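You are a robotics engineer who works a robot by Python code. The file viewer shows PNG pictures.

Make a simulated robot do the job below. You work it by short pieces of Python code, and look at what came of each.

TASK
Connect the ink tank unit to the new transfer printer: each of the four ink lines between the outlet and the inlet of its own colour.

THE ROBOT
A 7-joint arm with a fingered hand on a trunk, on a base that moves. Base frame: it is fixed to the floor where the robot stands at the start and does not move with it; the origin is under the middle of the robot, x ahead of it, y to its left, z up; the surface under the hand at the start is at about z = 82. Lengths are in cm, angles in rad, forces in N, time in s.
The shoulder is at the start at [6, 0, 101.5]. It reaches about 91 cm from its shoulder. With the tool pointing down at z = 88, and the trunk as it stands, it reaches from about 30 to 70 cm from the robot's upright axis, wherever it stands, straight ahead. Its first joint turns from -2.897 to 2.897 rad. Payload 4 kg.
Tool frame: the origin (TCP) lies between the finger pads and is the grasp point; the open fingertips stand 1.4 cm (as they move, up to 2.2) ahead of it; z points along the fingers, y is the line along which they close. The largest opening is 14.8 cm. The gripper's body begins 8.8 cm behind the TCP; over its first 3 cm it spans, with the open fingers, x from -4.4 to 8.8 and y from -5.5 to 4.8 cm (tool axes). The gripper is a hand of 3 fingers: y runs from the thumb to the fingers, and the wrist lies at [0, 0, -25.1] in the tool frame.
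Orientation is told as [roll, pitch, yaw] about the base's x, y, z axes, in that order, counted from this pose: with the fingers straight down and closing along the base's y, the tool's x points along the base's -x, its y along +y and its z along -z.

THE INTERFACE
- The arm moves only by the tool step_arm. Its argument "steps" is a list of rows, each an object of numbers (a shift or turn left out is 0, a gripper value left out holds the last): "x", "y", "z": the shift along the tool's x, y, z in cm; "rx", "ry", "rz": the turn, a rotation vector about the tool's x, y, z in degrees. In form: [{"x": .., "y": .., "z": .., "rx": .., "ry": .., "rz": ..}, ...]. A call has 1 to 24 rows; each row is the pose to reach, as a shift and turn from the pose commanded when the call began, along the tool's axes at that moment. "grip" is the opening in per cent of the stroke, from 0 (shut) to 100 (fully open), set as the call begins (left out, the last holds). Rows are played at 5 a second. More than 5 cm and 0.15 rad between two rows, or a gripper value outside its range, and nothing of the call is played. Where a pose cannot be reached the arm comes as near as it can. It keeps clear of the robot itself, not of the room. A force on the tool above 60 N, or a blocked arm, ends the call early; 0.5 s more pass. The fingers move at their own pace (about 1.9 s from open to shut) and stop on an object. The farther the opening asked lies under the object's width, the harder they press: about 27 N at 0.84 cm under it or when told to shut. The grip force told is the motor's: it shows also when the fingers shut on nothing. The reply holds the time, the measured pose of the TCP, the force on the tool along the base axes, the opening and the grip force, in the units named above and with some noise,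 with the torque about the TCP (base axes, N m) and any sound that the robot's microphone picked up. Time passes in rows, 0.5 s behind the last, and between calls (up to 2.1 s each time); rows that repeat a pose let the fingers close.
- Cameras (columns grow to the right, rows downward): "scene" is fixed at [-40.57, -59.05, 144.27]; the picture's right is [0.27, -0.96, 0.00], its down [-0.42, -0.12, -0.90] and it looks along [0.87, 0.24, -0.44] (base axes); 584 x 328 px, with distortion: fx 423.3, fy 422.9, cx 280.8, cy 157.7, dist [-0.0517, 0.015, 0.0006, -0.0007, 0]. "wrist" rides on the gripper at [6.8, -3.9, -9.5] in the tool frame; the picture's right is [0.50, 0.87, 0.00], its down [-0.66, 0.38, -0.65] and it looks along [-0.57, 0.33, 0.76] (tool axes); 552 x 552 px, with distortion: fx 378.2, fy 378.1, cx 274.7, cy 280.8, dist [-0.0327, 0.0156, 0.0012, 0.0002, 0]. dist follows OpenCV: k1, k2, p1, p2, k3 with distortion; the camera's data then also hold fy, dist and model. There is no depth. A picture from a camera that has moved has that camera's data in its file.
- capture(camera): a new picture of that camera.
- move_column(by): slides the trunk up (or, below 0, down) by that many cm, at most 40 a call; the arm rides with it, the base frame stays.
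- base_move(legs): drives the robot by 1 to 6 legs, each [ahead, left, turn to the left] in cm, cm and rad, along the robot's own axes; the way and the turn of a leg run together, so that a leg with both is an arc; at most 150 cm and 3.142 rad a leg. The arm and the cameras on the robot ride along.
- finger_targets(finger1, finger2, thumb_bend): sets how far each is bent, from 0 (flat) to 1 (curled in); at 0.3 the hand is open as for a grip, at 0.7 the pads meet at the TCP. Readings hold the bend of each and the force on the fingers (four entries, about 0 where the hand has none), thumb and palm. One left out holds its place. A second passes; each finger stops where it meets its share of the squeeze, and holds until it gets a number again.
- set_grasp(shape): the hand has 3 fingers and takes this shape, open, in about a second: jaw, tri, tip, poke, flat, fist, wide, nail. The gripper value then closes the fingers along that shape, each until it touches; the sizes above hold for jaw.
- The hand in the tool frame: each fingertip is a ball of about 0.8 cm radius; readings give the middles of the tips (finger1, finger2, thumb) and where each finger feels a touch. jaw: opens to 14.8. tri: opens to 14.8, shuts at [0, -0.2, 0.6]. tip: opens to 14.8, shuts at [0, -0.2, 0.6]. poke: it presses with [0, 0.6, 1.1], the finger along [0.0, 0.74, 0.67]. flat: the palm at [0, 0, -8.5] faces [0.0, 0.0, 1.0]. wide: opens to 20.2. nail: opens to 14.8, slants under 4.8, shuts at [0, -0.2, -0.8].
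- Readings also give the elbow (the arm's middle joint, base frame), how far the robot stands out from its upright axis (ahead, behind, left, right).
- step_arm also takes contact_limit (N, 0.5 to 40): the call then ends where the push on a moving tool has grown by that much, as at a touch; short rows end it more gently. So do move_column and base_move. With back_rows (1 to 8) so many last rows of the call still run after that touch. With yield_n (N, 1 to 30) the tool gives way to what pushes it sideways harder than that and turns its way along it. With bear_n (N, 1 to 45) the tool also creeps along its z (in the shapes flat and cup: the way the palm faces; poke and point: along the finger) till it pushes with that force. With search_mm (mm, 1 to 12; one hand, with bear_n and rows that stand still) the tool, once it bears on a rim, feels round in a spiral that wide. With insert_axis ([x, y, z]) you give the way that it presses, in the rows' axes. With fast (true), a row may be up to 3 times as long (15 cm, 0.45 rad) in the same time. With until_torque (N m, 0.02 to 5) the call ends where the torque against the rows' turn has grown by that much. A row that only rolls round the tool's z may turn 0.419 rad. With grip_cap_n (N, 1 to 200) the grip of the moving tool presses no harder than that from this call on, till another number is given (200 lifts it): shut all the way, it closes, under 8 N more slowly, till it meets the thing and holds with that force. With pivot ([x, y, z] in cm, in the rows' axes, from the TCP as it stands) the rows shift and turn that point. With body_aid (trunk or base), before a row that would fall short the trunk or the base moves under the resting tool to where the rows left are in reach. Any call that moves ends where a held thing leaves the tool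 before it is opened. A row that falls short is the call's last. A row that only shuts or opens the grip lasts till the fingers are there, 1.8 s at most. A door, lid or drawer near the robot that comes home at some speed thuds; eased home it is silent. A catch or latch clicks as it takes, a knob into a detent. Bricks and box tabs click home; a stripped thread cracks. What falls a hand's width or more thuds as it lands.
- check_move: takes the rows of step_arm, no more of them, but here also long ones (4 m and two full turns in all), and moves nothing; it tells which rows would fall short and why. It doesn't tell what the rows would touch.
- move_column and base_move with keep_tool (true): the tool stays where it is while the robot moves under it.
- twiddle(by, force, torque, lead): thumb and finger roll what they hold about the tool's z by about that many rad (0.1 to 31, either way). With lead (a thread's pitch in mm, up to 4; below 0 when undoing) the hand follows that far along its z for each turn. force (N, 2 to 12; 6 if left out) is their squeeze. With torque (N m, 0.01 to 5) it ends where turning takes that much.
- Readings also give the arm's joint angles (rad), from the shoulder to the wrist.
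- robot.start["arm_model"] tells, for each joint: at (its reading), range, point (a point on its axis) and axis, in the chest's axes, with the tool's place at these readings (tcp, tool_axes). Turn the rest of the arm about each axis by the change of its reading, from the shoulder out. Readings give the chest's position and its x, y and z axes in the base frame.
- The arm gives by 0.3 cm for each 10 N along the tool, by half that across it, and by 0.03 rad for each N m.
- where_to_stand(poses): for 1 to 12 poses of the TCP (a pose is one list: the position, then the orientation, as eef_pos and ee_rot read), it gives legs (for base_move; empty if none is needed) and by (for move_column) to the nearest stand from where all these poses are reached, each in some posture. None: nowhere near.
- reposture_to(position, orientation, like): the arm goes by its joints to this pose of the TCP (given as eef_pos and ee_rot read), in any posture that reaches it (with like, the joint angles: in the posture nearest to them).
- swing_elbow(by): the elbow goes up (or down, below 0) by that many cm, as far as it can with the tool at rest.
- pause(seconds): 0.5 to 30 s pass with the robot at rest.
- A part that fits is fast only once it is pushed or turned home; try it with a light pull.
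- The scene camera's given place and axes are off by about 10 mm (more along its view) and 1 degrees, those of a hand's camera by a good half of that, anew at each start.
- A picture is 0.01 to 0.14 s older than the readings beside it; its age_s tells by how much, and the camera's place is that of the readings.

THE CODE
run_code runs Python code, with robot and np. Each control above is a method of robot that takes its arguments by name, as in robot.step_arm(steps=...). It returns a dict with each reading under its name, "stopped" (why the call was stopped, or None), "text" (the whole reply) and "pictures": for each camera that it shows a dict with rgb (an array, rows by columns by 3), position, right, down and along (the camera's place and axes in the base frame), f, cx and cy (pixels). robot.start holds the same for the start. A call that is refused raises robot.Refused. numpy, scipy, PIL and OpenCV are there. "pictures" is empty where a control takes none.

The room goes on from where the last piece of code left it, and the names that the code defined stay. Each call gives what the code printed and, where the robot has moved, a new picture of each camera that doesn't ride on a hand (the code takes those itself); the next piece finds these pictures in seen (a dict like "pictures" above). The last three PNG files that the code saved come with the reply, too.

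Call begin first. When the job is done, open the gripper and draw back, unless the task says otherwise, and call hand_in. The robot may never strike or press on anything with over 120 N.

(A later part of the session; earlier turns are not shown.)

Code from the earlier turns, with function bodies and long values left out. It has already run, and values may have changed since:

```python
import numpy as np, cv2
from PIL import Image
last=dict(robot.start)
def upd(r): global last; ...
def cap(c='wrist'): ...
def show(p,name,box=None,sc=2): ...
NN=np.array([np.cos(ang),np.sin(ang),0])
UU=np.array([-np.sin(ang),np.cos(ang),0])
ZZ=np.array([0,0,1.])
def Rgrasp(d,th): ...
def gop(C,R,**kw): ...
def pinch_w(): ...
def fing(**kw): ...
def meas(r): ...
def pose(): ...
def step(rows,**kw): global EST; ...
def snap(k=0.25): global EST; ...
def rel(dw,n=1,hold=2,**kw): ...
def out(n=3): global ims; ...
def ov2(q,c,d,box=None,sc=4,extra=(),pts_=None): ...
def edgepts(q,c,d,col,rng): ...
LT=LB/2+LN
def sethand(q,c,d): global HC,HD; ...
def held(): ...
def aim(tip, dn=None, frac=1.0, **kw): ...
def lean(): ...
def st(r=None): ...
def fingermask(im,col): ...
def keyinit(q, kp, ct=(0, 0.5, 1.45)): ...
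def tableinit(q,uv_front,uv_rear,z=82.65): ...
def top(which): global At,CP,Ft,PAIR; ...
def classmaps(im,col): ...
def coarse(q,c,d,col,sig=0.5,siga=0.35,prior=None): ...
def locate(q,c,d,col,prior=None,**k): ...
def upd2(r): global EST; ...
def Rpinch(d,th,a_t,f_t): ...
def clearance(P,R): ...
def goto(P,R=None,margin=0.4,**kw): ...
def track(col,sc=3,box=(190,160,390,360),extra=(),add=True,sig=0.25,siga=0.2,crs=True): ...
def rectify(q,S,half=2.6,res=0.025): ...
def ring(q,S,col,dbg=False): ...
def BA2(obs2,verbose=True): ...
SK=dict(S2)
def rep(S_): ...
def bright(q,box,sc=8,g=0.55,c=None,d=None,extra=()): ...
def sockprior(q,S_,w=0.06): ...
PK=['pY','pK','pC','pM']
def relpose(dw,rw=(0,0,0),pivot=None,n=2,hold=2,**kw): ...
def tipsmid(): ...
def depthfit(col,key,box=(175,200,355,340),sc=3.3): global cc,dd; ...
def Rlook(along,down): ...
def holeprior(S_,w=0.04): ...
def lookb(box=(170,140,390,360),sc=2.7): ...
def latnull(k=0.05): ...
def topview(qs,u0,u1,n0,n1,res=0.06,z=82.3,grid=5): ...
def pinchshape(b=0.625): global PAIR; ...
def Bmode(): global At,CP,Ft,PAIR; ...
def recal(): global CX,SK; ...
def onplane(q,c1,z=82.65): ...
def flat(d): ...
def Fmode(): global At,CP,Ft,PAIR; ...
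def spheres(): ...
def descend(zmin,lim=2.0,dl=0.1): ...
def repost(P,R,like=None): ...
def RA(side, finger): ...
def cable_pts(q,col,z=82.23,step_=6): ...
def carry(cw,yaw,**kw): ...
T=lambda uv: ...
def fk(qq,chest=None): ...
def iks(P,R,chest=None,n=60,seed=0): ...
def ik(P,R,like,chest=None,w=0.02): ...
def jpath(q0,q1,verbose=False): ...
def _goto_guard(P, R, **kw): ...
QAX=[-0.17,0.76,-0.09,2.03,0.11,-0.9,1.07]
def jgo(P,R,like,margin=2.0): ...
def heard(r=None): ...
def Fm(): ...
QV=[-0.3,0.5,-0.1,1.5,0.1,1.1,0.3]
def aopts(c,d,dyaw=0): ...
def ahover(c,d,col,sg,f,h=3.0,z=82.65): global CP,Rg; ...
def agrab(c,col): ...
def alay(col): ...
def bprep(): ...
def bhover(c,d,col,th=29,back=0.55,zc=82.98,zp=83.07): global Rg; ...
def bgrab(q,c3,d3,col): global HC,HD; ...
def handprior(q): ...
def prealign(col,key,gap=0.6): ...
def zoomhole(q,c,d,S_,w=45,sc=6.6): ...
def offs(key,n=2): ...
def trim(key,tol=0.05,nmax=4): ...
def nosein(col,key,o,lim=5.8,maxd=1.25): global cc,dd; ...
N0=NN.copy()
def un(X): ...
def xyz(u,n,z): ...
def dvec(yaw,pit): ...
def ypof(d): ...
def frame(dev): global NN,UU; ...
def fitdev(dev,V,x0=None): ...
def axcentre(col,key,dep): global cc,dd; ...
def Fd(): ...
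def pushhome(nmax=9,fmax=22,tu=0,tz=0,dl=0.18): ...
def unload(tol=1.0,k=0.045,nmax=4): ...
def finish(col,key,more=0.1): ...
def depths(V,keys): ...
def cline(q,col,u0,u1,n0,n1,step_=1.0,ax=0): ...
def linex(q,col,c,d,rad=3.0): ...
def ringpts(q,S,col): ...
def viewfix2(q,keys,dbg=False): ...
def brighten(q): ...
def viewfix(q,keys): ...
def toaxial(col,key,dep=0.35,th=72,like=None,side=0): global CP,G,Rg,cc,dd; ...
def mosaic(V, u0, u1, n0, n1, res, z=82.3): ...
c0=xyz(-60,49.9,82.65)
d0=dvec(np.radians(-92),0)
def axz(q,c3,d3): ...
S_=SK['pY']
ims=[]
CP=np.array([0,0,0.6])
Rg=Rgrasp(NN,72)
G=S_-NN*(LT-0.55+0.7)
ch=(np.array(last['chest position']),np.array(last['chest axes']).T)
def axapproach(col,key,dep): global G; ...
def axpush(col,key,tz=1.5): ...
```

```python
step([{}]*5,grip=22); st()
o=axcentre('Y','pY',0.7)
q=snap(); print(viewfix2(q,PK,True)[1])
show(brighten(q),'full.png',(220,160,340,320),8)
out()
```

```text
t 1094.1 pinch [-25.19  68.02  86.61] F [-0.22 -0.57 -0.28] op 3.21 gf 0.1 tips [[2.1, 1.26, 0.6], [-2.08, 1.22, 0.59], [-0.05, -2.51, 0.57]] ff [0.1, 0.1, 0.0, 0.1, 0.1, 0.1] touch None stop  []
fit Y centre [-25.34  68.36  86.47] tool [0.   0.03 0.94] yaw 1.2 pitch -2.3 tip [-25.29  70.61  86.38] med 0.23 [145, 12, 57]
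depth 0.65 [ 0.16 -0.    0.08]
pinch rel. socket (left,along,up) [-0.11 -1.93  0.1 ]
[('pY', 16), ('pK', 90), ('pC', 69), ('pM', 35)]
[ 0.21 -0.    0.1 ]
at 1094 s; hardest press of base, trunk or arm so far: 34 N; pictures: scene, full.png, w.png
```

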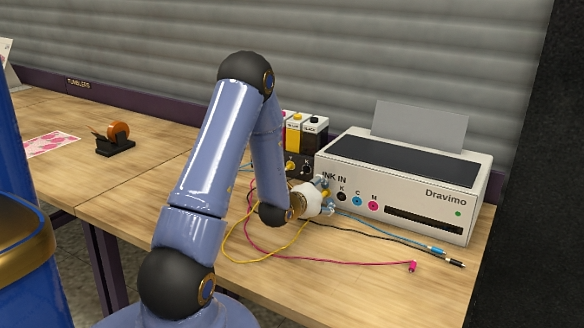

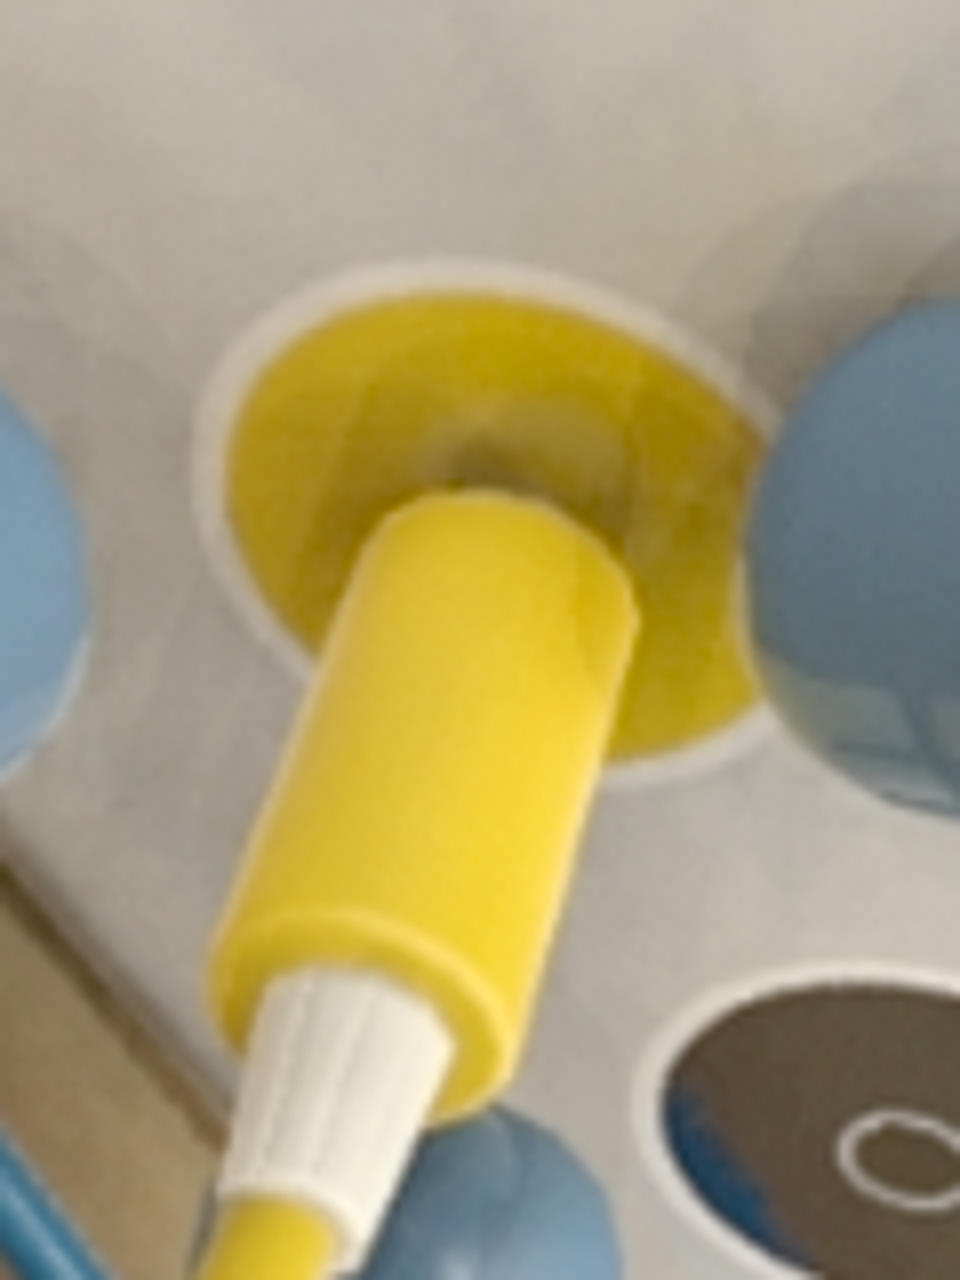

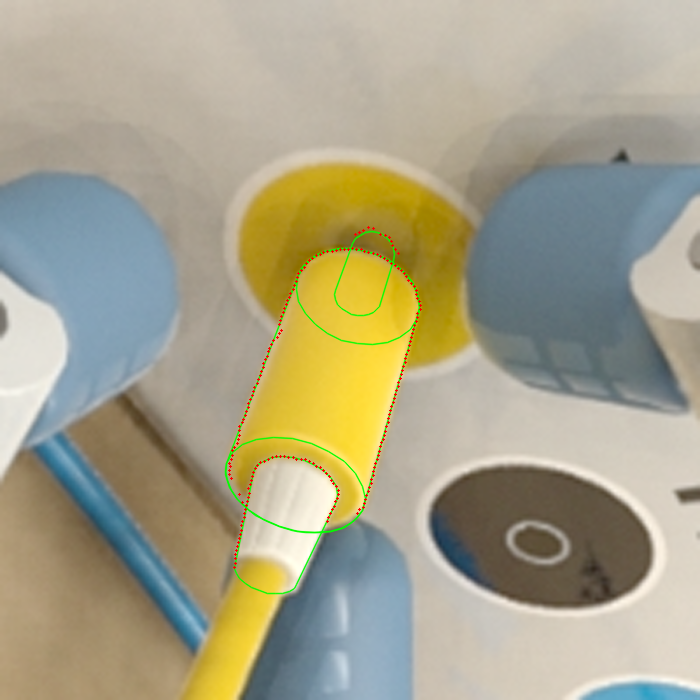

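```python
goto(pose()[0]-1.5*NN+0.6*ZZ,margin=-1); V=[snap()]
goto(pose()[0]-2*NN+5*ZZ); V.append(snap())
goto(pose()[0]-6*UU); V.append(snap())
goto(pose()[0]-6*UU); V.append(snap())
fitdev('p',V); S_=SK['pY']
depths(V[1:3],['pY']); out()
Rg=Rgrasp(NN,80); G=S_-NN*(LT-0.62+0.72)
for off in (-3*NN+5*ZZ,0*NN): print(ik(G+off-Rg@CP,Rg,last['joint angles']),clearance(G+off-Rg@CP,Rg))
```

```text
goto [-25.17  65.97  87.44] err 0.15 cm 0.1 deg stop  F(u,n,z) [ 0.05 -0.33 -0.03] []
goto [-25.24  63.96  92.41] err 0.15 cm 0.1 deg stop  F(u,n,z) [-0.51 -0.31  0.26] []
goto [-31.26  64.    92.44] err 0.36 cm 0.1 deg stop  F(u,n,z) [-0.06 -0.08 -0.28] []
goto [-37.51  63.85  92.39] err 0.34 cm 0.1 deg stop  F(u,n,z) [-0.3  -0.13 -0.06] []
[(0, 'pY', 1.39, 0.83), (0, 'pK', 1.39, 1.0), (0, 'pC', 1.38, 1.0), (0, 'pM', 1.38, 1.0), (1, 'pY', 1.4, 0.6), (1, 'pK', 1.39, 1.0), (1, 'pC', 1.33, 0.51), (1, 'pM', 1.37, 1.0), (2, 'pY', 1.4, 0.85), (2, 'pK', 1.4, 0.85), (2, 'pC', 1.38, 0.69), (2, 'pM', 1.4, 0.69), (3, 'pK', 1.41, 1.0), (3, 'pC', 1.4, 1.0), (3, 'pM', 1.41, 0.53)]
dev [-38.66  70.12] psi 0.58 sd [0.05 0.06] 0.12387931299878475 rms 0.48044916714189284
pY [-25.16  69.98  86.46] moved [-0.04 -0.09  0.  ]
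pK [-29.66  70.03  86.46] moved [-0.04 -0.05  0.  ]
pC [-34.16  70.07  86.46] moved [-0.04 -0.01  0.  ]
pM [-38.66  70.12  86.46] moved [-0.04  0.04  0.  ]
pY depth 0.84 [-2.57  2.89] [ 0.14 -0.    0.02]
pY depth 0.69 [1.38 0.72] [-0.08  0.   -0.08]
(array([-0.14,  0.58, -0.01,  2.44,  0.13, -1.28,  1.04]), np.float64(1.3998277543380359e-08)) (np.float64(4.092078591348519), 'f1-printer')
(array([-0.13,  0.77, -0.  ,  2.3 ,  0.12, -1.33,  1.04]), np.float64(1.4043263302731067e-08)) (np.float64(1.0922302781058248), 'f1-printer')
at 1098 s; hardest press of base, trunk or arm so far: 34 N; pictures: scene, w.png
```

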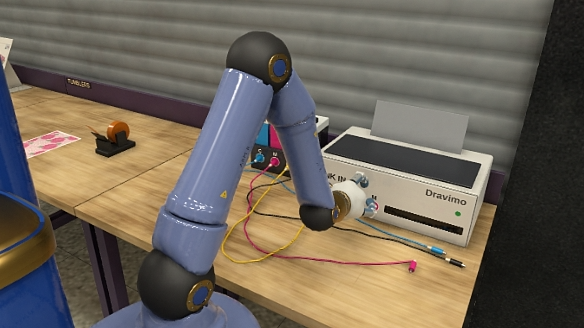

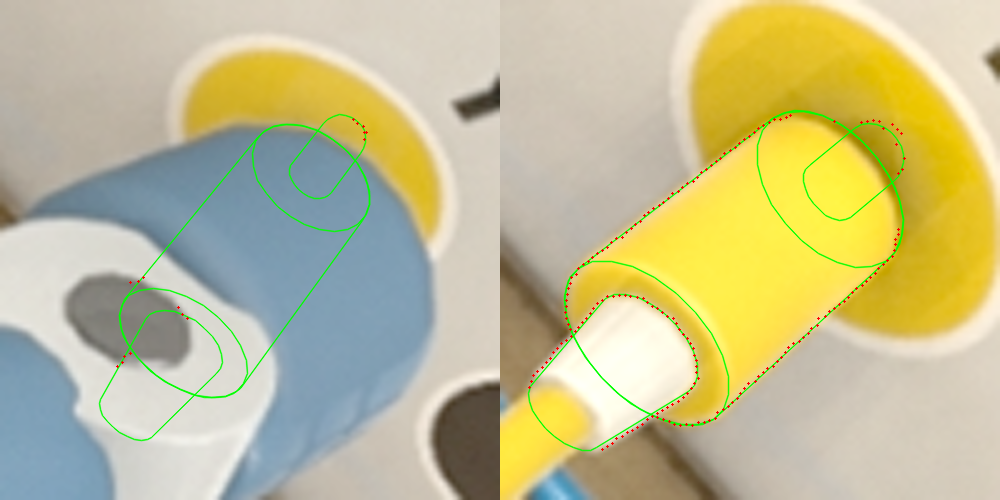

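```python
goto(pose()[0]+12*UU)
gop(G-3*NN+5*ZZ,Rg); gop(G-0.5*NN+2.3*ZZ,Rg,margin=-0.5); gop(G,Rg,contact_limit=2,margin=-1); st()
o=axcentre('Y','pY',0.68)
if abs(o@UU)>0.06 or abs(o[2]-0.03)>0.06: rel(-UU*(o@UU)*0.8-ZZ*(o[2]-0.03)*0.8); o=axcentre('Y','pY',0.68)
step([{}]*10,grip=0,grip_cap_n=18); st(); print(Fd(),last['torque'])
def wiggle(r=0.1,adv=0.0,n=8):
    P,R=pose(); rows=[]
    for k in range(1,n+1):
        a=2*np.pi*k/n*1.0; w=(UU*np.sin(a)+ZZ*(np.cos(a)))*r+NN*adv*k/n; rows.append(dict(zip('xyz',[float(v) for v in R.T@w])))
    e=dict(zip('xyz',[float(v) for v in R.T@(NN*adv)])); return step(rows+[e]*3)
ok=False
for i in range(8):
    F=Fd()
    if F[1]>-9: r=rel(NN*0.18+latnull(0.03),n=1,hold=3)
    else: r=wiggle(0.12,0.12)
    print(i,'n %.2f'%(meas(last)[0]@NN),Fd(),r['finger forces'],un(np.array(r['torque'])*100),heard())
    if heard(): ok=True; break
    if Fd()[1]<-19: break
if not ok: unload()
lookb((180,150,380,350),3.5); out()
```

```text
goto [-25.35  63.84  92.39] err 0.13 cm 0.1 deg stop  F(u,n,z) [ 0.3   0.07 -0.17] []
goto [-25.22  64.04  91.56] err 0.22 cm 0.4 deg stop  F(u,n,z) [-0.24  0.22  0.2 ] []
goto [-25.19  66.54  88.86] err 0.15 cm 0.2 deg stop  F(u,n,z) [ 0.    0.76 -0.49] []
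goto [-25.19  67.04  86.56] err 0.09 cm 0.2 deg stop  F(u,n,z) [-0.24  0.09 -0.19] []
t 1102.7 pinch [-25.18  67.62  86.47] F [-0.24  0.09 -0.19] op 3.19 gf 0.1 tips [[2.1, 1.26, 0.6], [-2.08, 1.22, 0.59], [-0.05, -2.51, 0.57]] ff [0.0, 0.1, 0.0, 0.0, 0.1, 0.0] touch None stop  []
fit Y centre [-25.25  68.35  86.49] tool [0.11 0.09 1.33] yaw 1.2 pitch -2.0 tip [-25.21  70.59  86.41] med 0.22 [148, 7, 63]
depth 0.61 [ 0.05 -0.   -0.01]
pinch rel. socket (left,along,up) [-0.05 -2.38  0.02]
t 1107.8 pinch [-25.18  67.6   86.48] F [0.51 0.57 0.39] op 0.8 gf 12.6 tips [[0.97, 0.6, 0.59], [-1.06, 0.63, 0.47], [-0.07, -1.11, 0.5]] ff [12.1, 10.1, 0.0, 0.0, 12.2, 0.0] touch [[0.56, 0.25, 0.7], [-0.61, 0.43, 0.39], [0.08, -0.58, 0.46]] stop  []
[0.5  0.58 0.39] [-0.04, -0.03, 0.03]
0 n 66.79 [ 0.63 -2.78  0.95] [17.7, 14.5, 0.0, 0.0, 16.9, 0.0] [-1.76  4.68  0.  ] []
1 n 66.81 [-0.04 -5.62  0.62] [18.7, 14.7, 0.0, 0.0, 18.0, 0.0] [-2.48 -1.36  4.  ] []
2 n 66.86 [ 0.26 -9.62  0.67] [18.9, 15.8, 0.0, 0.0, 18.8, 0.0] [-2.48 -1.36  1.  ] []
3 n 67.27 [ 0.24 -8.41  1.09] [20.1, 15.5, 0.0, 0.0, 18.0, 0.0] [-7.28  0.03 -4.  ] []
4 n 67.15 [ 0.49 -9.18  1.27] [20.3, 15.2, 0.0, 0.1, 18.3, 0.0] [-4.8   1.39  4.  ] ['heard: snap']
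at 1114 s; hardest press of base, trunk or arm so far: 34 N; pictures: scene, w.png
```

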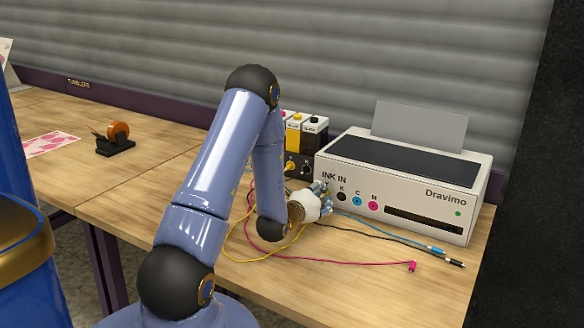

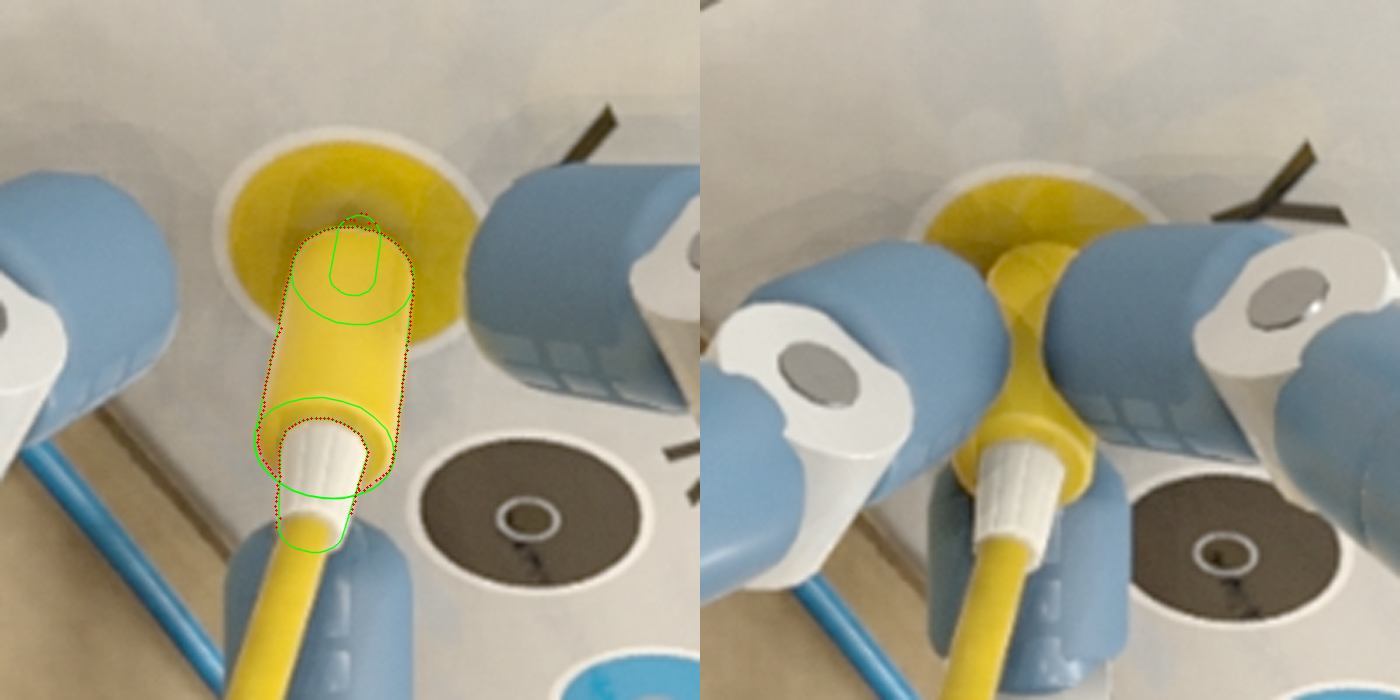

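```python
def pushhome(nmax=10,fmax=19,**kw):
    for i in range(nmax):
        F=Fd()
        if F[1]>-8: r=rel(NN*0.18+latnull(0.03),n=1,hold=3)
        else: r=wiggle(0.12,0.12)
        print(i,'n %.2f'%(meas(last)[0]@NN),Fd(),r['finger forces'],heard())
        if any('snap' in l or 'click' in l for l in heard()): return True
        if Fd()[1]<-fmax or r['stopped']: return False
    return False
finish('Y','pY',more=0.2)
goto(pose()[0]-1.5*NN+0.6*ZZ,margin=-1); goto(pose()[0]-2*NN+5*ZZ); goto(pose()[0]-6*UU)
v=snap(); out(); depths([v],['pY']); Image.fromarray(np.hstack(ims)).save('w2.png'); ims=[]
```

```text
more [  0.52 -12.06   1.32] []
   unloaded [-0.19 -0.72 -0.37]
pull [-0.41  2.55  0.46] []
pull [-0.14  4.93  0.57] []
   unloaded [-0.28 -0.16  0.5 ]
fit Y centre [-25.29  68.82  86.43] tool [-0.06  0.16  1.3 ] yaw 0.9 pitch -1.7 tip [-25.25  71.07  86.36] med 0.24 [146, 8, 58]
depth 1.08 [ 0.1  -0.   -0.02]
goto [-25.05  66.03  87.22] err 0.19 cm 0.2 deg stop  F(u,n,z) [-0.16 -0.53  0.12] []
goto [-25.08  64.06  92.19] err 0.17 cm 0.1 deg stop  F(u,n,z) [-0.13 -0.56 -0.05] []
goto [-31.11  64.12  92.21] err 0.11 cm 0.0 deg stop  F(u,n,z) [ 0.06  0.18 -0.1 ] []
pY depth 1.09 [ 0.84 -2.01] [ 0.   -0.   -0.07]
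at 1127 s; hardest press of base, trunk or arm so far: 34 N; pictures: scene, w.png, w2.png
```

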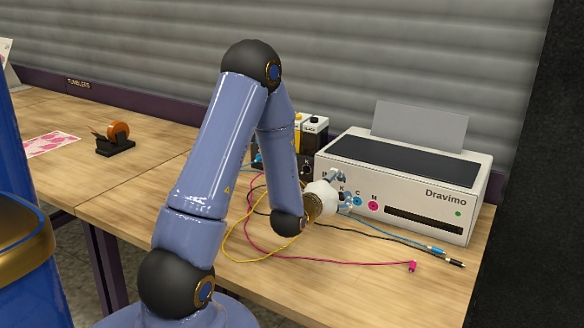

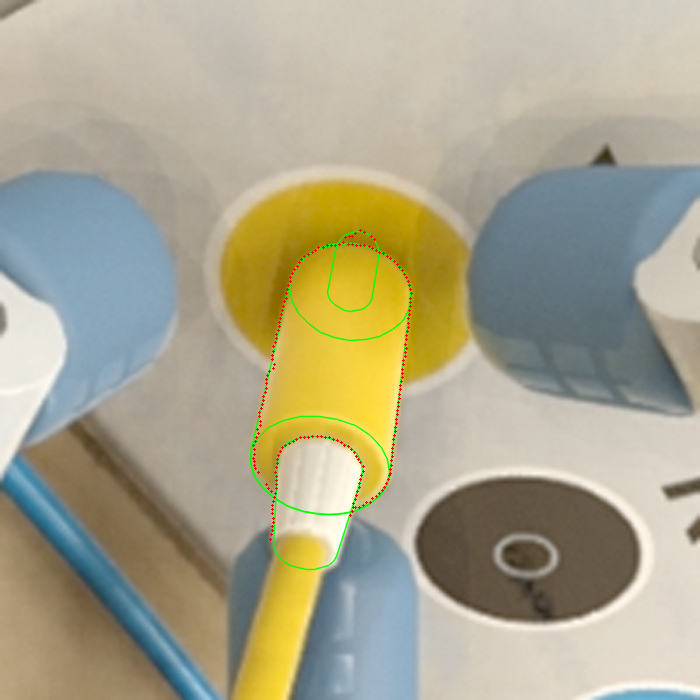

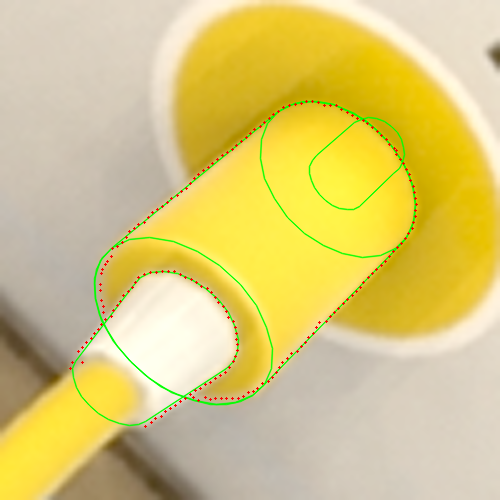

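```python
frame('none')
goto(pose()[0]+ZZ*3)
Bmode(); Rv=Rgrasp(NN,0)
def upright(u,n=57,z=99):
    Bmode(); jgo(xyz(u,n,z),Rgrasp(N0,0),QV,margin=1.5)
upright(-36)
upd(robot.set_grasp(shape='nail')); step([{}]*8,grip=17,grip_cap_n=200)
c0=xyz(-62,63.2,82.65); d0=dvec(np.radians(-90),0)
aopts(c0,d0)
gop(xyz(-58,58,93),RA(-np.cross(ZZ,d0),'th'))
q=snap(); Image.fromarray(topview([q],-68,-44,50,72,res=0.025,z=82.6,grid=2)).save('w.png')
```

```text
goto [-31.12  64.11  95.23] err 0.18 cm 0.1 deg stop  F(u,n,z) [0.49 0.06 0.07] []
Traceback (most recent call last):
  File "code197", line 6, in <module>
    upright(-36)
    ~~~~~~~^^^^^
  File "code197", line 5, in upright
    Bmode(); jgo(xyz(u,n,z),Rgrasp(N0,0),QV,margin=1.5)
             ~~~^^^^^^^^^^^^^^^^^^^^^^^^^^^^^^^^^^^^^^^
  File "code117", line 5, in jgo
    if e>1e-3 or w[0][0]<margin or w[1]<106 or w[2]<min(88.5,P[2]-0.5,pose()[0][2]-0.5): raise RuntimeError('jgo %s %s %s'%(q1,e,w))
                                                                                         ^^^^^^^^^^^^^^^^^^^^^^^^^^^^^^^^^^^^^^^^^^^
RuntimeError: jgo [-0.    0.36 -0.19  1.57  0.07  1.22 -0.2 ] 7.851784899578094e-09 ((np.float64(-0.5115163554096398), 'f1dj-printer'), np.float64(130.24241080807045), np.float64(90.07871414458648))
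at 1128 s; hardest press of base, trunk or arm so far: 34 N; pictures: scene
```

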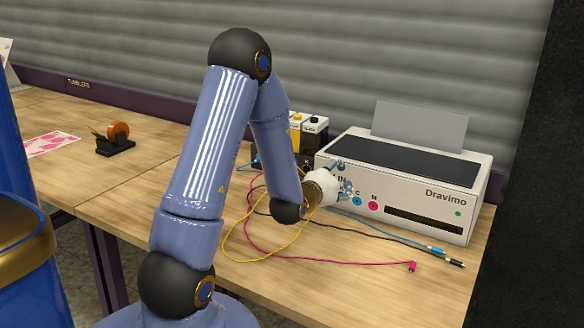

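```python
def upright(u):
    Bmode(); Rv=Rgrasp(N0,0); best=None
    for n in (42,46,50,54):
        for z in (97,101,105):
            q1,e=ik(xyz(u,n,z),Rv,QV); w=jpath(last['joint angles'],q1)
            if e<1e-3 and w[2]>89 and w[1]>110 and (best is None or min(w[0][0],4)+n*0.01>best[0]): best=(min(w[0][0],4)+n*0.01,n,z,w)
    print(best); jgo(xyz(u,best[1],best[2]),Rv,QV,margin=2)
upright(-34)
upd(robot.set_grasp(shape='nail')); step([{}]*8,grip=17,grip_cap_n=200)
c0=xyz(-62,63.2,82.65); d0=dvec(np.radians(-90),0)
aopts(c0,d0)
gop(xyz(-58,58,93),RA(-np.cross(ZZ,d0),'th'))
q=snap(); Image.fromarray(topview([q],-68,-44,50,72,res=0.025,z=82.6,grid=2)).save('w.png')
```

```text
(np.float64(4.092492552975791), 42, 97, ((np.float64(3.672492552975791), 'f1-printer'), np.float64(130.24241080807045), np.float64(90.90736032228024)))
repost None [-0.047, -0.054, -0.19, 2.152, -0.01, 1.044, -0.131] elbow [-30.12  11.98 135.27]
1 f1 q [ 0.44  1.01 -0.27  0.99  0.25  1.17  0.37] e 0.000 clear 0.9 cam-printer cam at [-55.22  66.64  91.35]
1 f2 q [ 0.6   1.    0.07  0.99 -0.07  1.16 -1.57] e 0.000 clear 1.4 f2mid-printer cam at [-61.98  54.86  91.35]
1 th q [ 1.12  1.48  1.6   1.16 -1.57  1.59 -3.  ] e 0.130 clear 1.4 thmid-printer cam at [-68.8   66.6   91.35]
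-1 f1 q [ 0.66  1.04  0.23  0.92 -0.21  1.2  -2.55] e 0.000 clear 1.5 palm-printer cam at [-68.78  59.76  91.35]
-1 f2 q [ 0.38  1.06 -0.41  0.92  0.38  1.22  1.38] e 0.000 clear -2.1 cam-printer cam at [-62.02  71.54  91.35]
-1 th q [ 0.51  1.03 -0.1   0.92  0.09  1.19 -0.59] e 0.000 clear 1.5 palm-printer cam at [-55.2   59.8   91.35]
goto [-58.   57.3  93.6] err 0.28 cm 0.2 deg stop  F(u,n,z) [-0.54  0.19  0.22] []
at 1139 s; hardest press of base, trunk or arm so far: 34 N; pictures: scene, w.png
```

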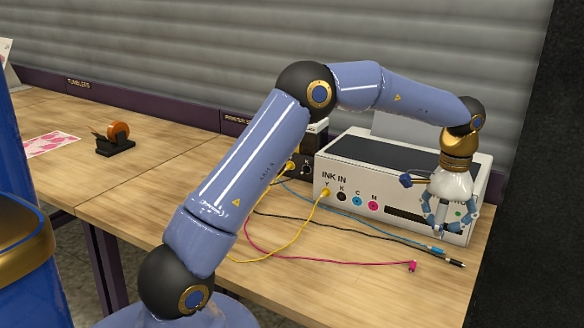

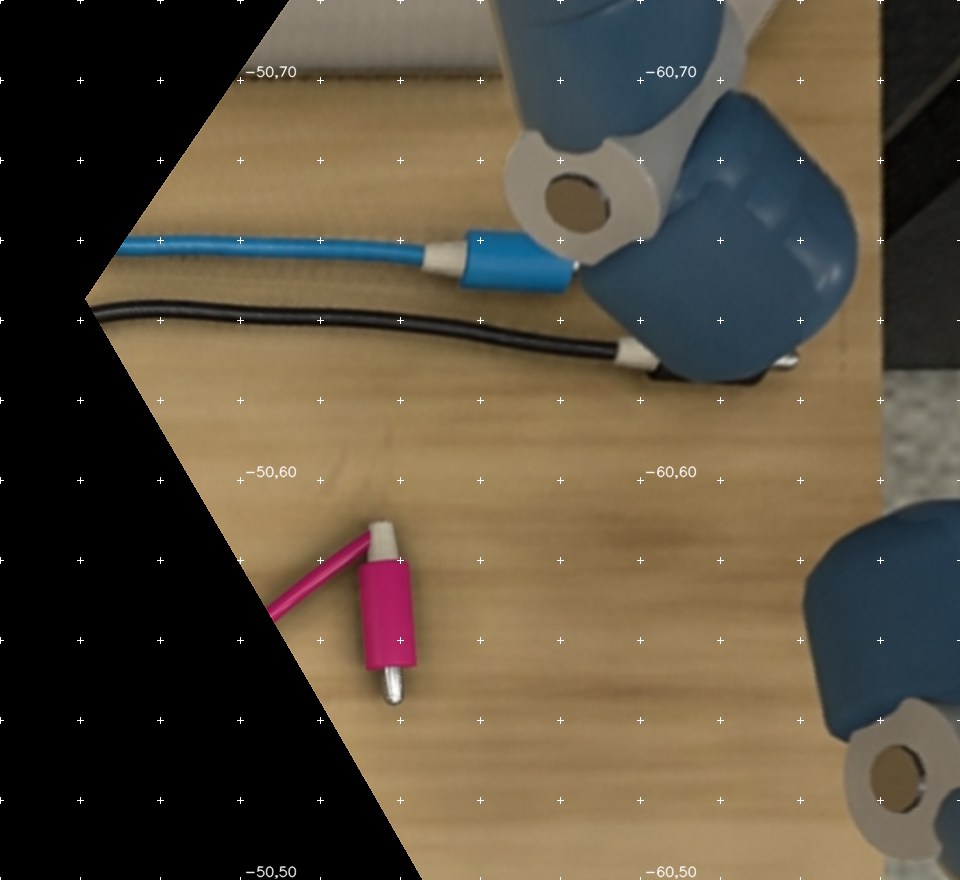

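```python
c0=xyz(-61.7,63.1,82.65); d0=dvec(np.radians(-86),0)
gop(xyz(-60,59,88),RA(np.cross(ZZ,d0),'f1'))
q=snap(); c1,d1,E=locate(q,c0,dvec(np.radians(-94),0),'K'); c1=onplane(q,c1,82.65)
q,c1,d1=ahover(c1,d0,'K',1,'f1',3.0); print(clearance(*pose()))
q,c1,d1=ahover(c1,d0,'K',1,'f1',1.6); print(clearance(*pose()))
out(); print(last['joint angles'])
```

```text
goto [-59.42  58.61  88.6 ] err 0.04 cm 0.5 deg stop  F(u,n,z) [0.17 0.06 0.05] []
fit K centre [-61.77  63.15  82.03] tool [2.49 4.48 6.61] yaw -92.5 pitch -4.9 tip [-64.01  63.06  81.84] med 0.20 [105, 7, 47]
goto [-61.43  62.61  84.85] err 0.08 cm 0.3 deg stop  F(u,n,z) [-0.55  0.07  0.12] []
fit K centre [-61.67  63.03  82.43] tool [0.23 0.45 2.41] yaw -92.3 pitch 0.8 tip [-63.91  62.94  82.46] med 0.24 [117, 8, 65]
on plane [-61.53  63.09  82.65]
(np.float64(1.5274735431389275), 'f1mid-printer')
goto [-61.56  62.59  83.45] err 0.15 cm 0.5 deg stop  F(u,n,z) [ 0.42 -0.03  0.19] []
fit K centre [-61.68  63.02  82.31] tool [0.3  0.29 1.15] yaw -91.7 pitch 1.2 tip [-63.93  62.96  82.36] med 0.25 [118, 15, 75]
on plane [-61.45  63.12  82.65]
(np.float64(1.496332307020441), 'f1mid-printer')
[0.34, 1.018, -0.489, 0.984, 0.44, 1.232, 0.222]
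at 1145 s; hardest press of base, trunk or arm so far: 34 N; pictures: scene, w.png
```

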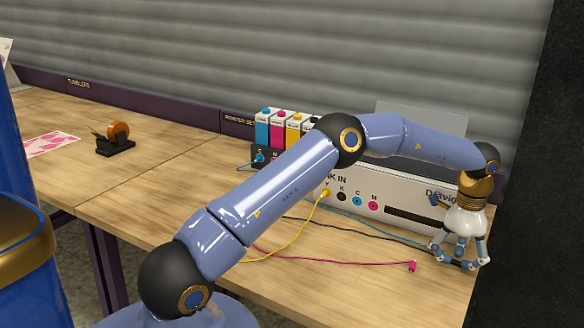

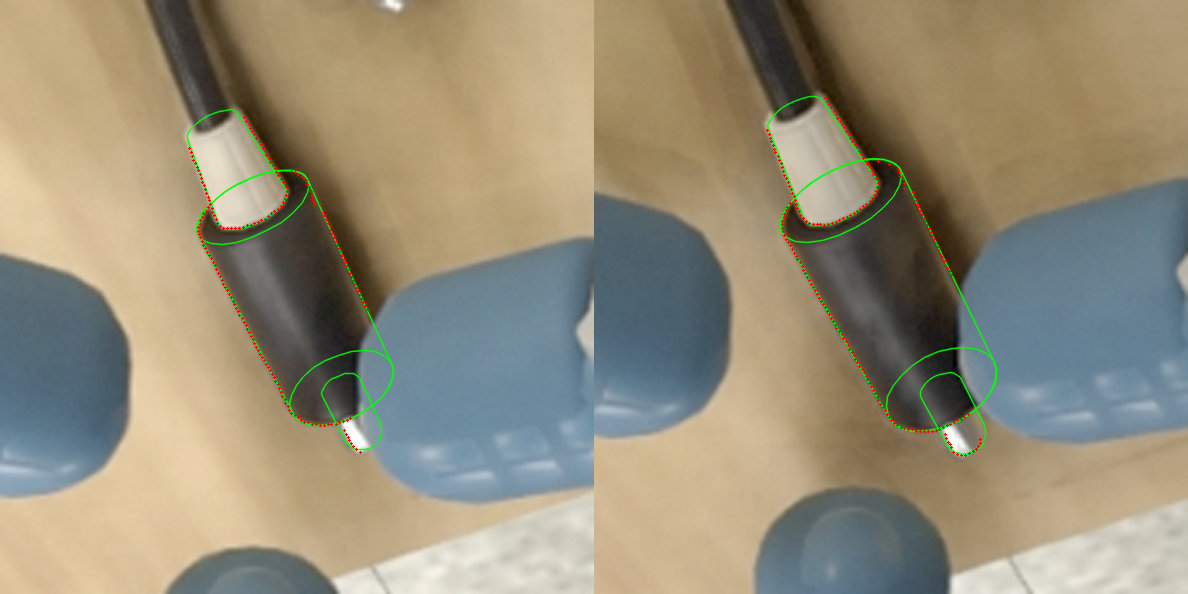

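```python
agrab(c1+0.1*d1,'K')
q=snap(); c,d,E=locate(q,pinch_w(),d1,'K'); sethand(q,c,d); ims.append(ov2(brighten(q),c,d,(170,140,390,360),3.4,pts_=E)[:740,:740])
carry(xyz(-60,60,88),np.radians(-88))
carry(xyz(-57,50,90),np.radians(-100)); st()
carry(xyz(-53,42,88),np.radians(-95))
carry(xyz(-48,41,86),np.radians(-55))
carry(xyz(-46.5,46,85.5),np.radians(-22))
carry(xyz(-47,51.5,85),np.radians(-12)); st()
q=snap(); c,d,E=locate(q,*held(),'K'); sethand(q,c,d)
ims.append(topview([q],-54,-36,44,62,res=0.024,z=82.23,grid=1)[:740,:740]); out()
print(cline(q,'M',-52,-38,46,59))
show(cap('scene'),'sc.png',(180,150,480,328),4)
```

```text
goto [-61.58  62.62  82.6 ] err 0.16 cm 0.4 deg stop  F(u,n,z) [ 0.36 -0.13 -0.43] []
touch True [-61.6   63.09  82.85]
t 1149.5 pinch [-61.53  63.07  82.69] F [0.08 0.27 2.08] op 1.46 gf 5.4 tips [[1.25, 0.7, -0.89], [-1.3, 0.65, -0.95], [0.07, -1.32, -0.98]] ff [7.5, 5.1, 0.1, 0.1, 1.3, 0.0] touch [[1.02, 0.48, -0.52], [-0.8, 0.47, -0.78], [0.4, -1.06, -1.01]] stop  []
t 1150.4 pinch [-61.56  63.09  84.24] F [ 0.3  -0.54 -0.11] op 1.43 gf 5.9 tips [[1.4, 0.61, -0.9], [-1.23, 0.55, -0.96], [-0.02, -1.27, -0.86]] ff [4.9, 3.7, 0.0, 0.0, 1.7, 0.1] touch [[0.95, 0.34, -0.94], [-0.66, 0.48, -0.94], [0.39, -0.95, -0.9]] stop  []
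fit K centre [-61.19  62.85  83.95] tool [ 0.47 -0.2  -0.53] yaw -92.4 pitch 1.1 tip [-63.44  62.76  83.99] med 0.26 [63, 14, 80]
goto [-60.44  59.76  87.47] err 0.21 cm 0.1 deg stop  F(u,n,z) [ 0.38 -0.27 -0.03] []
goto [-57.38  49.67  89.47] err 0.15 cm 0.4 deg stop  F(u,n,z) [ 0.3  -0.59  0.17] []
t 1152.4 pinch [-57.42  50.12  90.21] F [ 0.3  -0.59  0.17] op 1.44 gf 6.4 tips [[1.35, 0.6, -0.85], [-1.23, 0.55, -0.96], [-0.02, -1.27, -0.86]] ff [5.3, 4.0, 0.0, 0.0, 1.7, 0.1] touch [[0.93, 0.29, -0.91], [-0.72, 0.54, -0.84], [0.43, -1.01, -1.0]] stop  []
goto [-53.41  41.7   87.47] err 0.16 cm 0.2 deg stop  F(u,n,z) [ 0.45 -0.29 -0.35] []
goto [-48.5   41.04  85.47] err 0.10 cm 0.2 deg stop  F(u,n,z) [-0.11 -0.47 -0.19] []
goto [-46.9   46.31  84.97] err 0.02 cm 0.2 deg stop  F(u,n,z) [-0.01  0.19 -0.12] []
goto [-47.34  51.87  84.47] err 0.06 cm 0.1 deg stop  F(u,n,z) [-0.23  0.24  0.  ] []
t 1160.1 pinch [-46.85  51.91  85.27] F [-0.23  0.24  0.  ] op 1.45 gf 6.0 tips [[1.34, 0.57, -0.95], [-1.2, 0.56, -0.91], [-0.02, -1.27, -0.86]] ff [5.8, 4.4, 0.0, 0.0, 2.3, 0.0] touch [[0.95, 0.31, -0.95], [-0.7, 0.53, -0.95], [0.46, -1.04, -0.98]] stop  []
fit K centre [-47.1   51.56  84.93] tool [ 0.36 -0.17 -0.45] yaw -13.1 pitch 2.7 tip [-47.61  53.75  85.03] med 0.25 [58, 12, 77]
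[[-44.51  52.32]
 [-43.34  51.76]
 [-42.52  51.36]
 [-41.41  50.68]
 [-40.49  50.13]
 [-39.59  49.72]
 [-38.84  49.48]]
at 1160 s; hardest press of base, trunk or arm so far: 34 N; pictures: scene, w.png, sc.png
```

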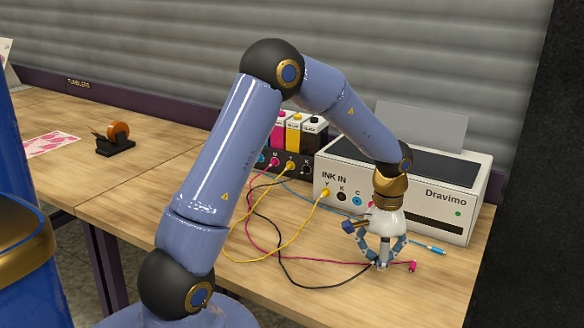

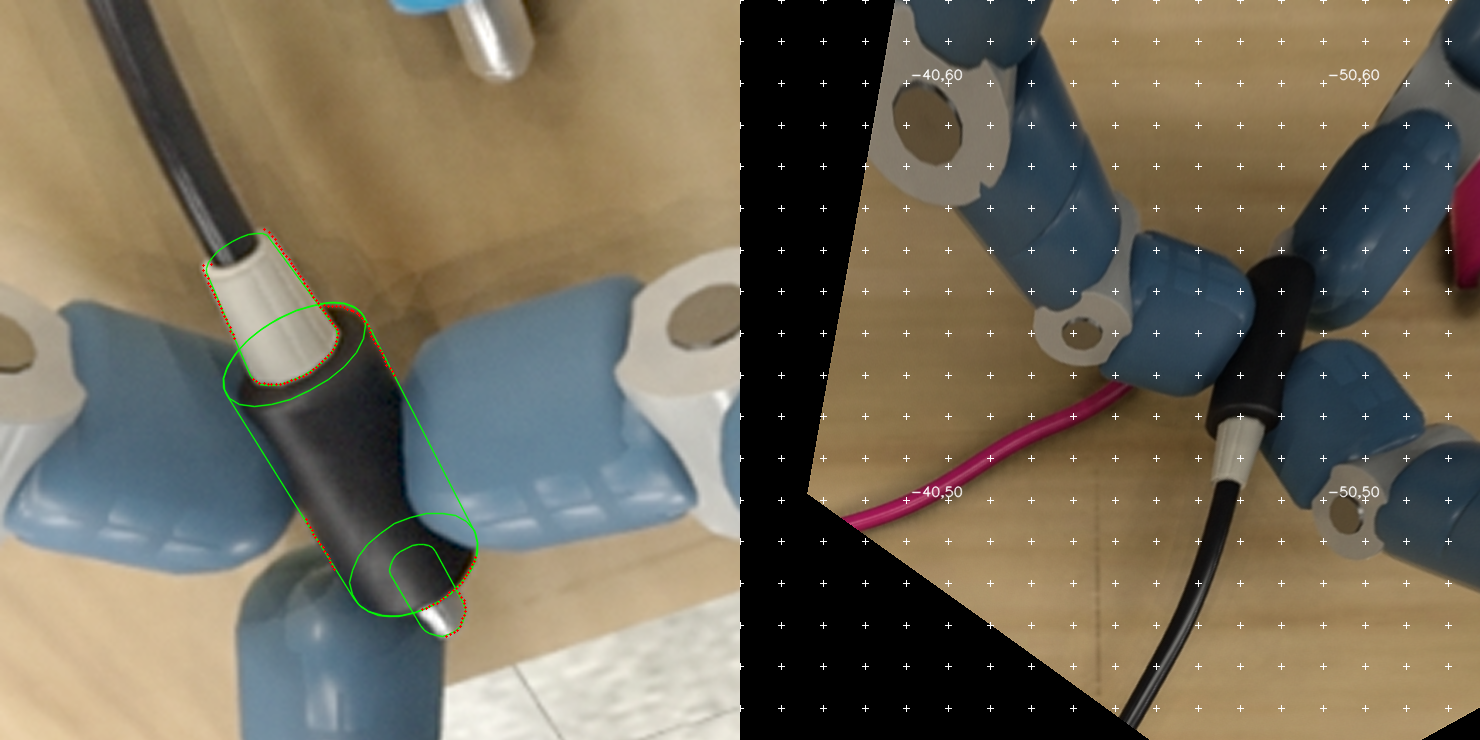

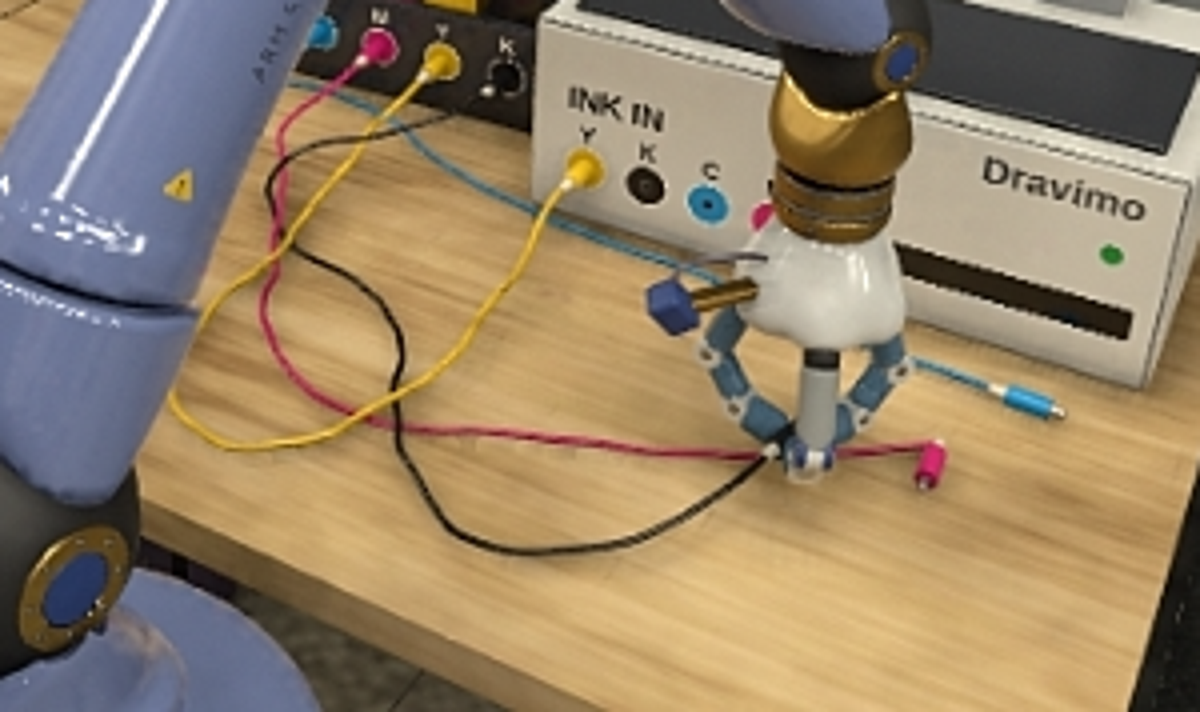

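```python
HC=np.array([0.47,-0.22,-0.6])
carry(xyz(-46.8,54.1,84.2),np.radians(-6))
q=snap(); ims.append(topview([q],-54,-38,46,62,res=0.022,z=82.23,grid=1)[:726,:726])
q,c1,d1=alay('K'); x=linex(q,'M',c1,d1); out()
```

```text
goto [-47.09  54.53  83.6 ] err 0.13 cm 0.1 deg stop  F(u,n,z) [-0.2   0.25 -0.16] []
touch True [-46.68  54.56  82.88] [-46.89  54.14  82.68]
fit K centre [-47.27  54.19  82.6 ] tool [ 0.06 -0.43  1.43] yaw -10.6 pitch 7.8 tip [-47.68  56.38  82.9 ] med 0.26 [167, 24, 62]
on plane [-47.13  53.96  82.98]
line: ahead of centre 0.04, slope -0.99, n=72 left 50
at 1168 s; hardest press of base, trunk or arm so far: 34 N; pictures: scene, w.png
```

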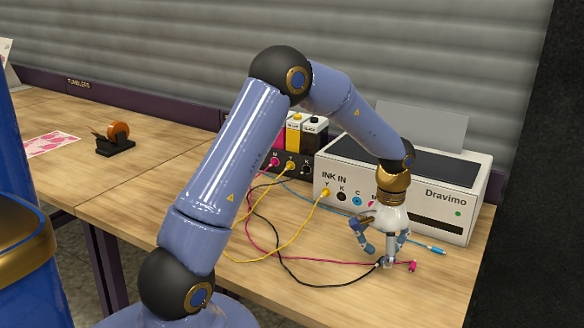

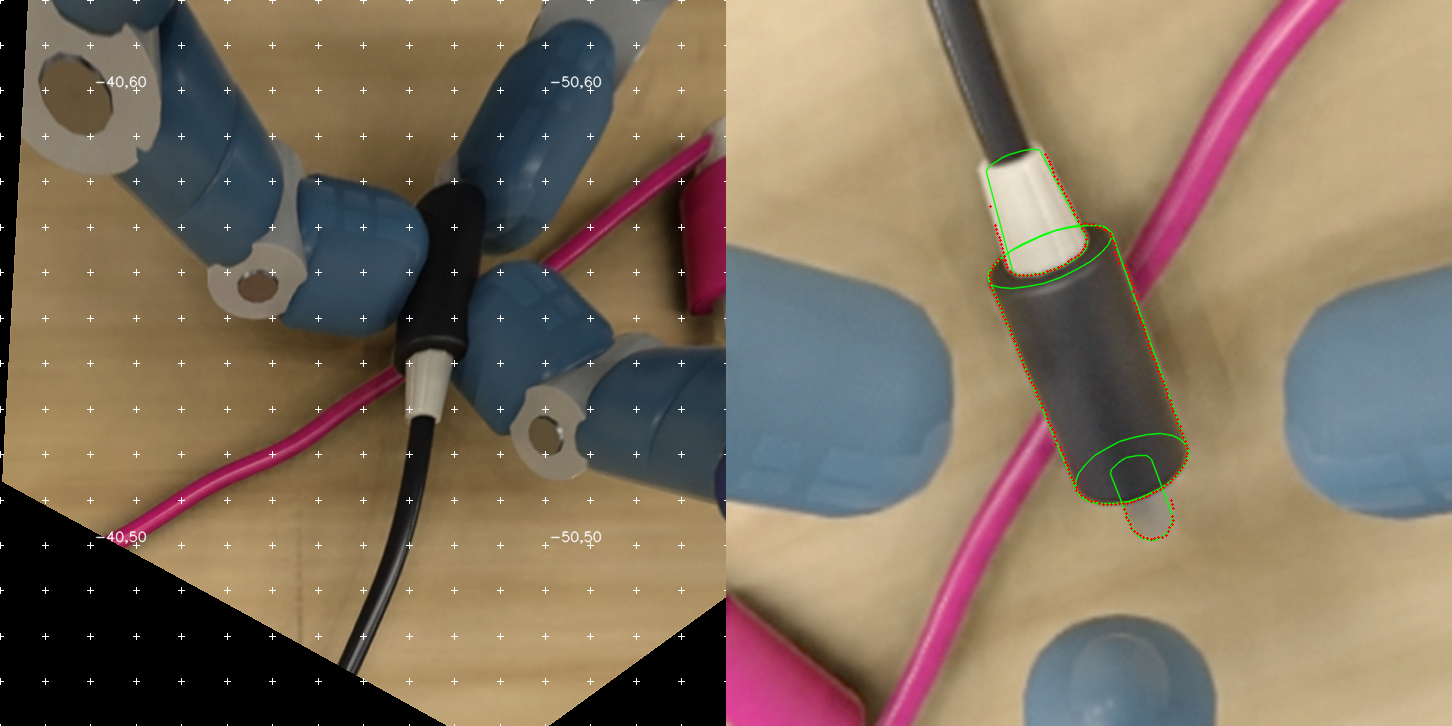

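```python
bprep()
q,c3,d3=bhover(onplane(q,c1,82.93),d1,'K',th=32,back=0.55,zc=82.93,zp=83.0); out(); axz(q,c3,d3)
```

```text
goto [-47.1   54.58  89.03] err 0.28 cm 0.1 deg stop  F(u,n,z) [-0.03  0.21  0.18] []
{'finger1': 0.625, 'finger2': 0.625, 'thumb_bend': 1.0} -> [0.62, 0.62, 1.0] [[2.01, 1.1, 0.62], [-1.95, 1.12, 0.64], [0.08, 2.85, -3.71]] [0.0, 0.0, 0.0, 0.0, 0.1, 0.0] gf 0.2 F [0.6, -0.2, 0.0] None
goto [-46.88  52.55  86.57] err 0.15 cm 0.3 deg stop  F(u,n,z) [ 0.34 -0.05  0.21] []
fit K centre [-47.43  54.19  82.68] tool [-0.19 -0.62  4.21] yaw -9.5 pitch 6.6 tip [-47.8   56.39  82.94] med 0.22 [139, 19, 56]
on plane [-47.21  53.97  82.93]
goto [-46.96  52.53  84.24] err 0.28 cm 0.3 deg stop  F(u,n,z) [-0.08  0.39 -0.03] []
fit K centre [-47.38  54.18  82.71] tool [-0.1   0.55  2.23] yaw -9.9 pitch 6.1 tip [-47.76  56.39  82.95] med 0.24 [118, 0, 62]
on plane [-47.13  53.93  82.93]
goto [-46.89  52.49  83.14] err 0.19 cm 0.5 deg stop  F(u,n,z) [ 0.06 -0.25 -0.01] []
t 1180.7 pinch [-47.02  53.4   83.03] F [ 0.06 -0.25 -0.01] op 3.64 gf 0.1 tips [[2.01, 1.1, 0.62], [-1.95, 1.12, 0.64], [0.0, 2.8, -3.94]] ff [0.0, 0.0, 0.0, 0.0, 0.0, 0.1] touch None stop  []
fit K centre [-47.43  54.21  82.76] tool [-0.3   1.3   1.32] yaw -9.7 pitch 5.9 tip [-47.81  56.42  82.99] med 0.22 [125, 14, 65]
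[1.196, 0.461, 0.791, 2.332, 1.145, -0.133, -1.552] [-44.82  19.54 130.15]
axis height at tips (tool z, want <=0.6): 0.84
at 1181 s; hardest press of base, trunk or arm so far: 34 N; pictures: scene, w.png
```

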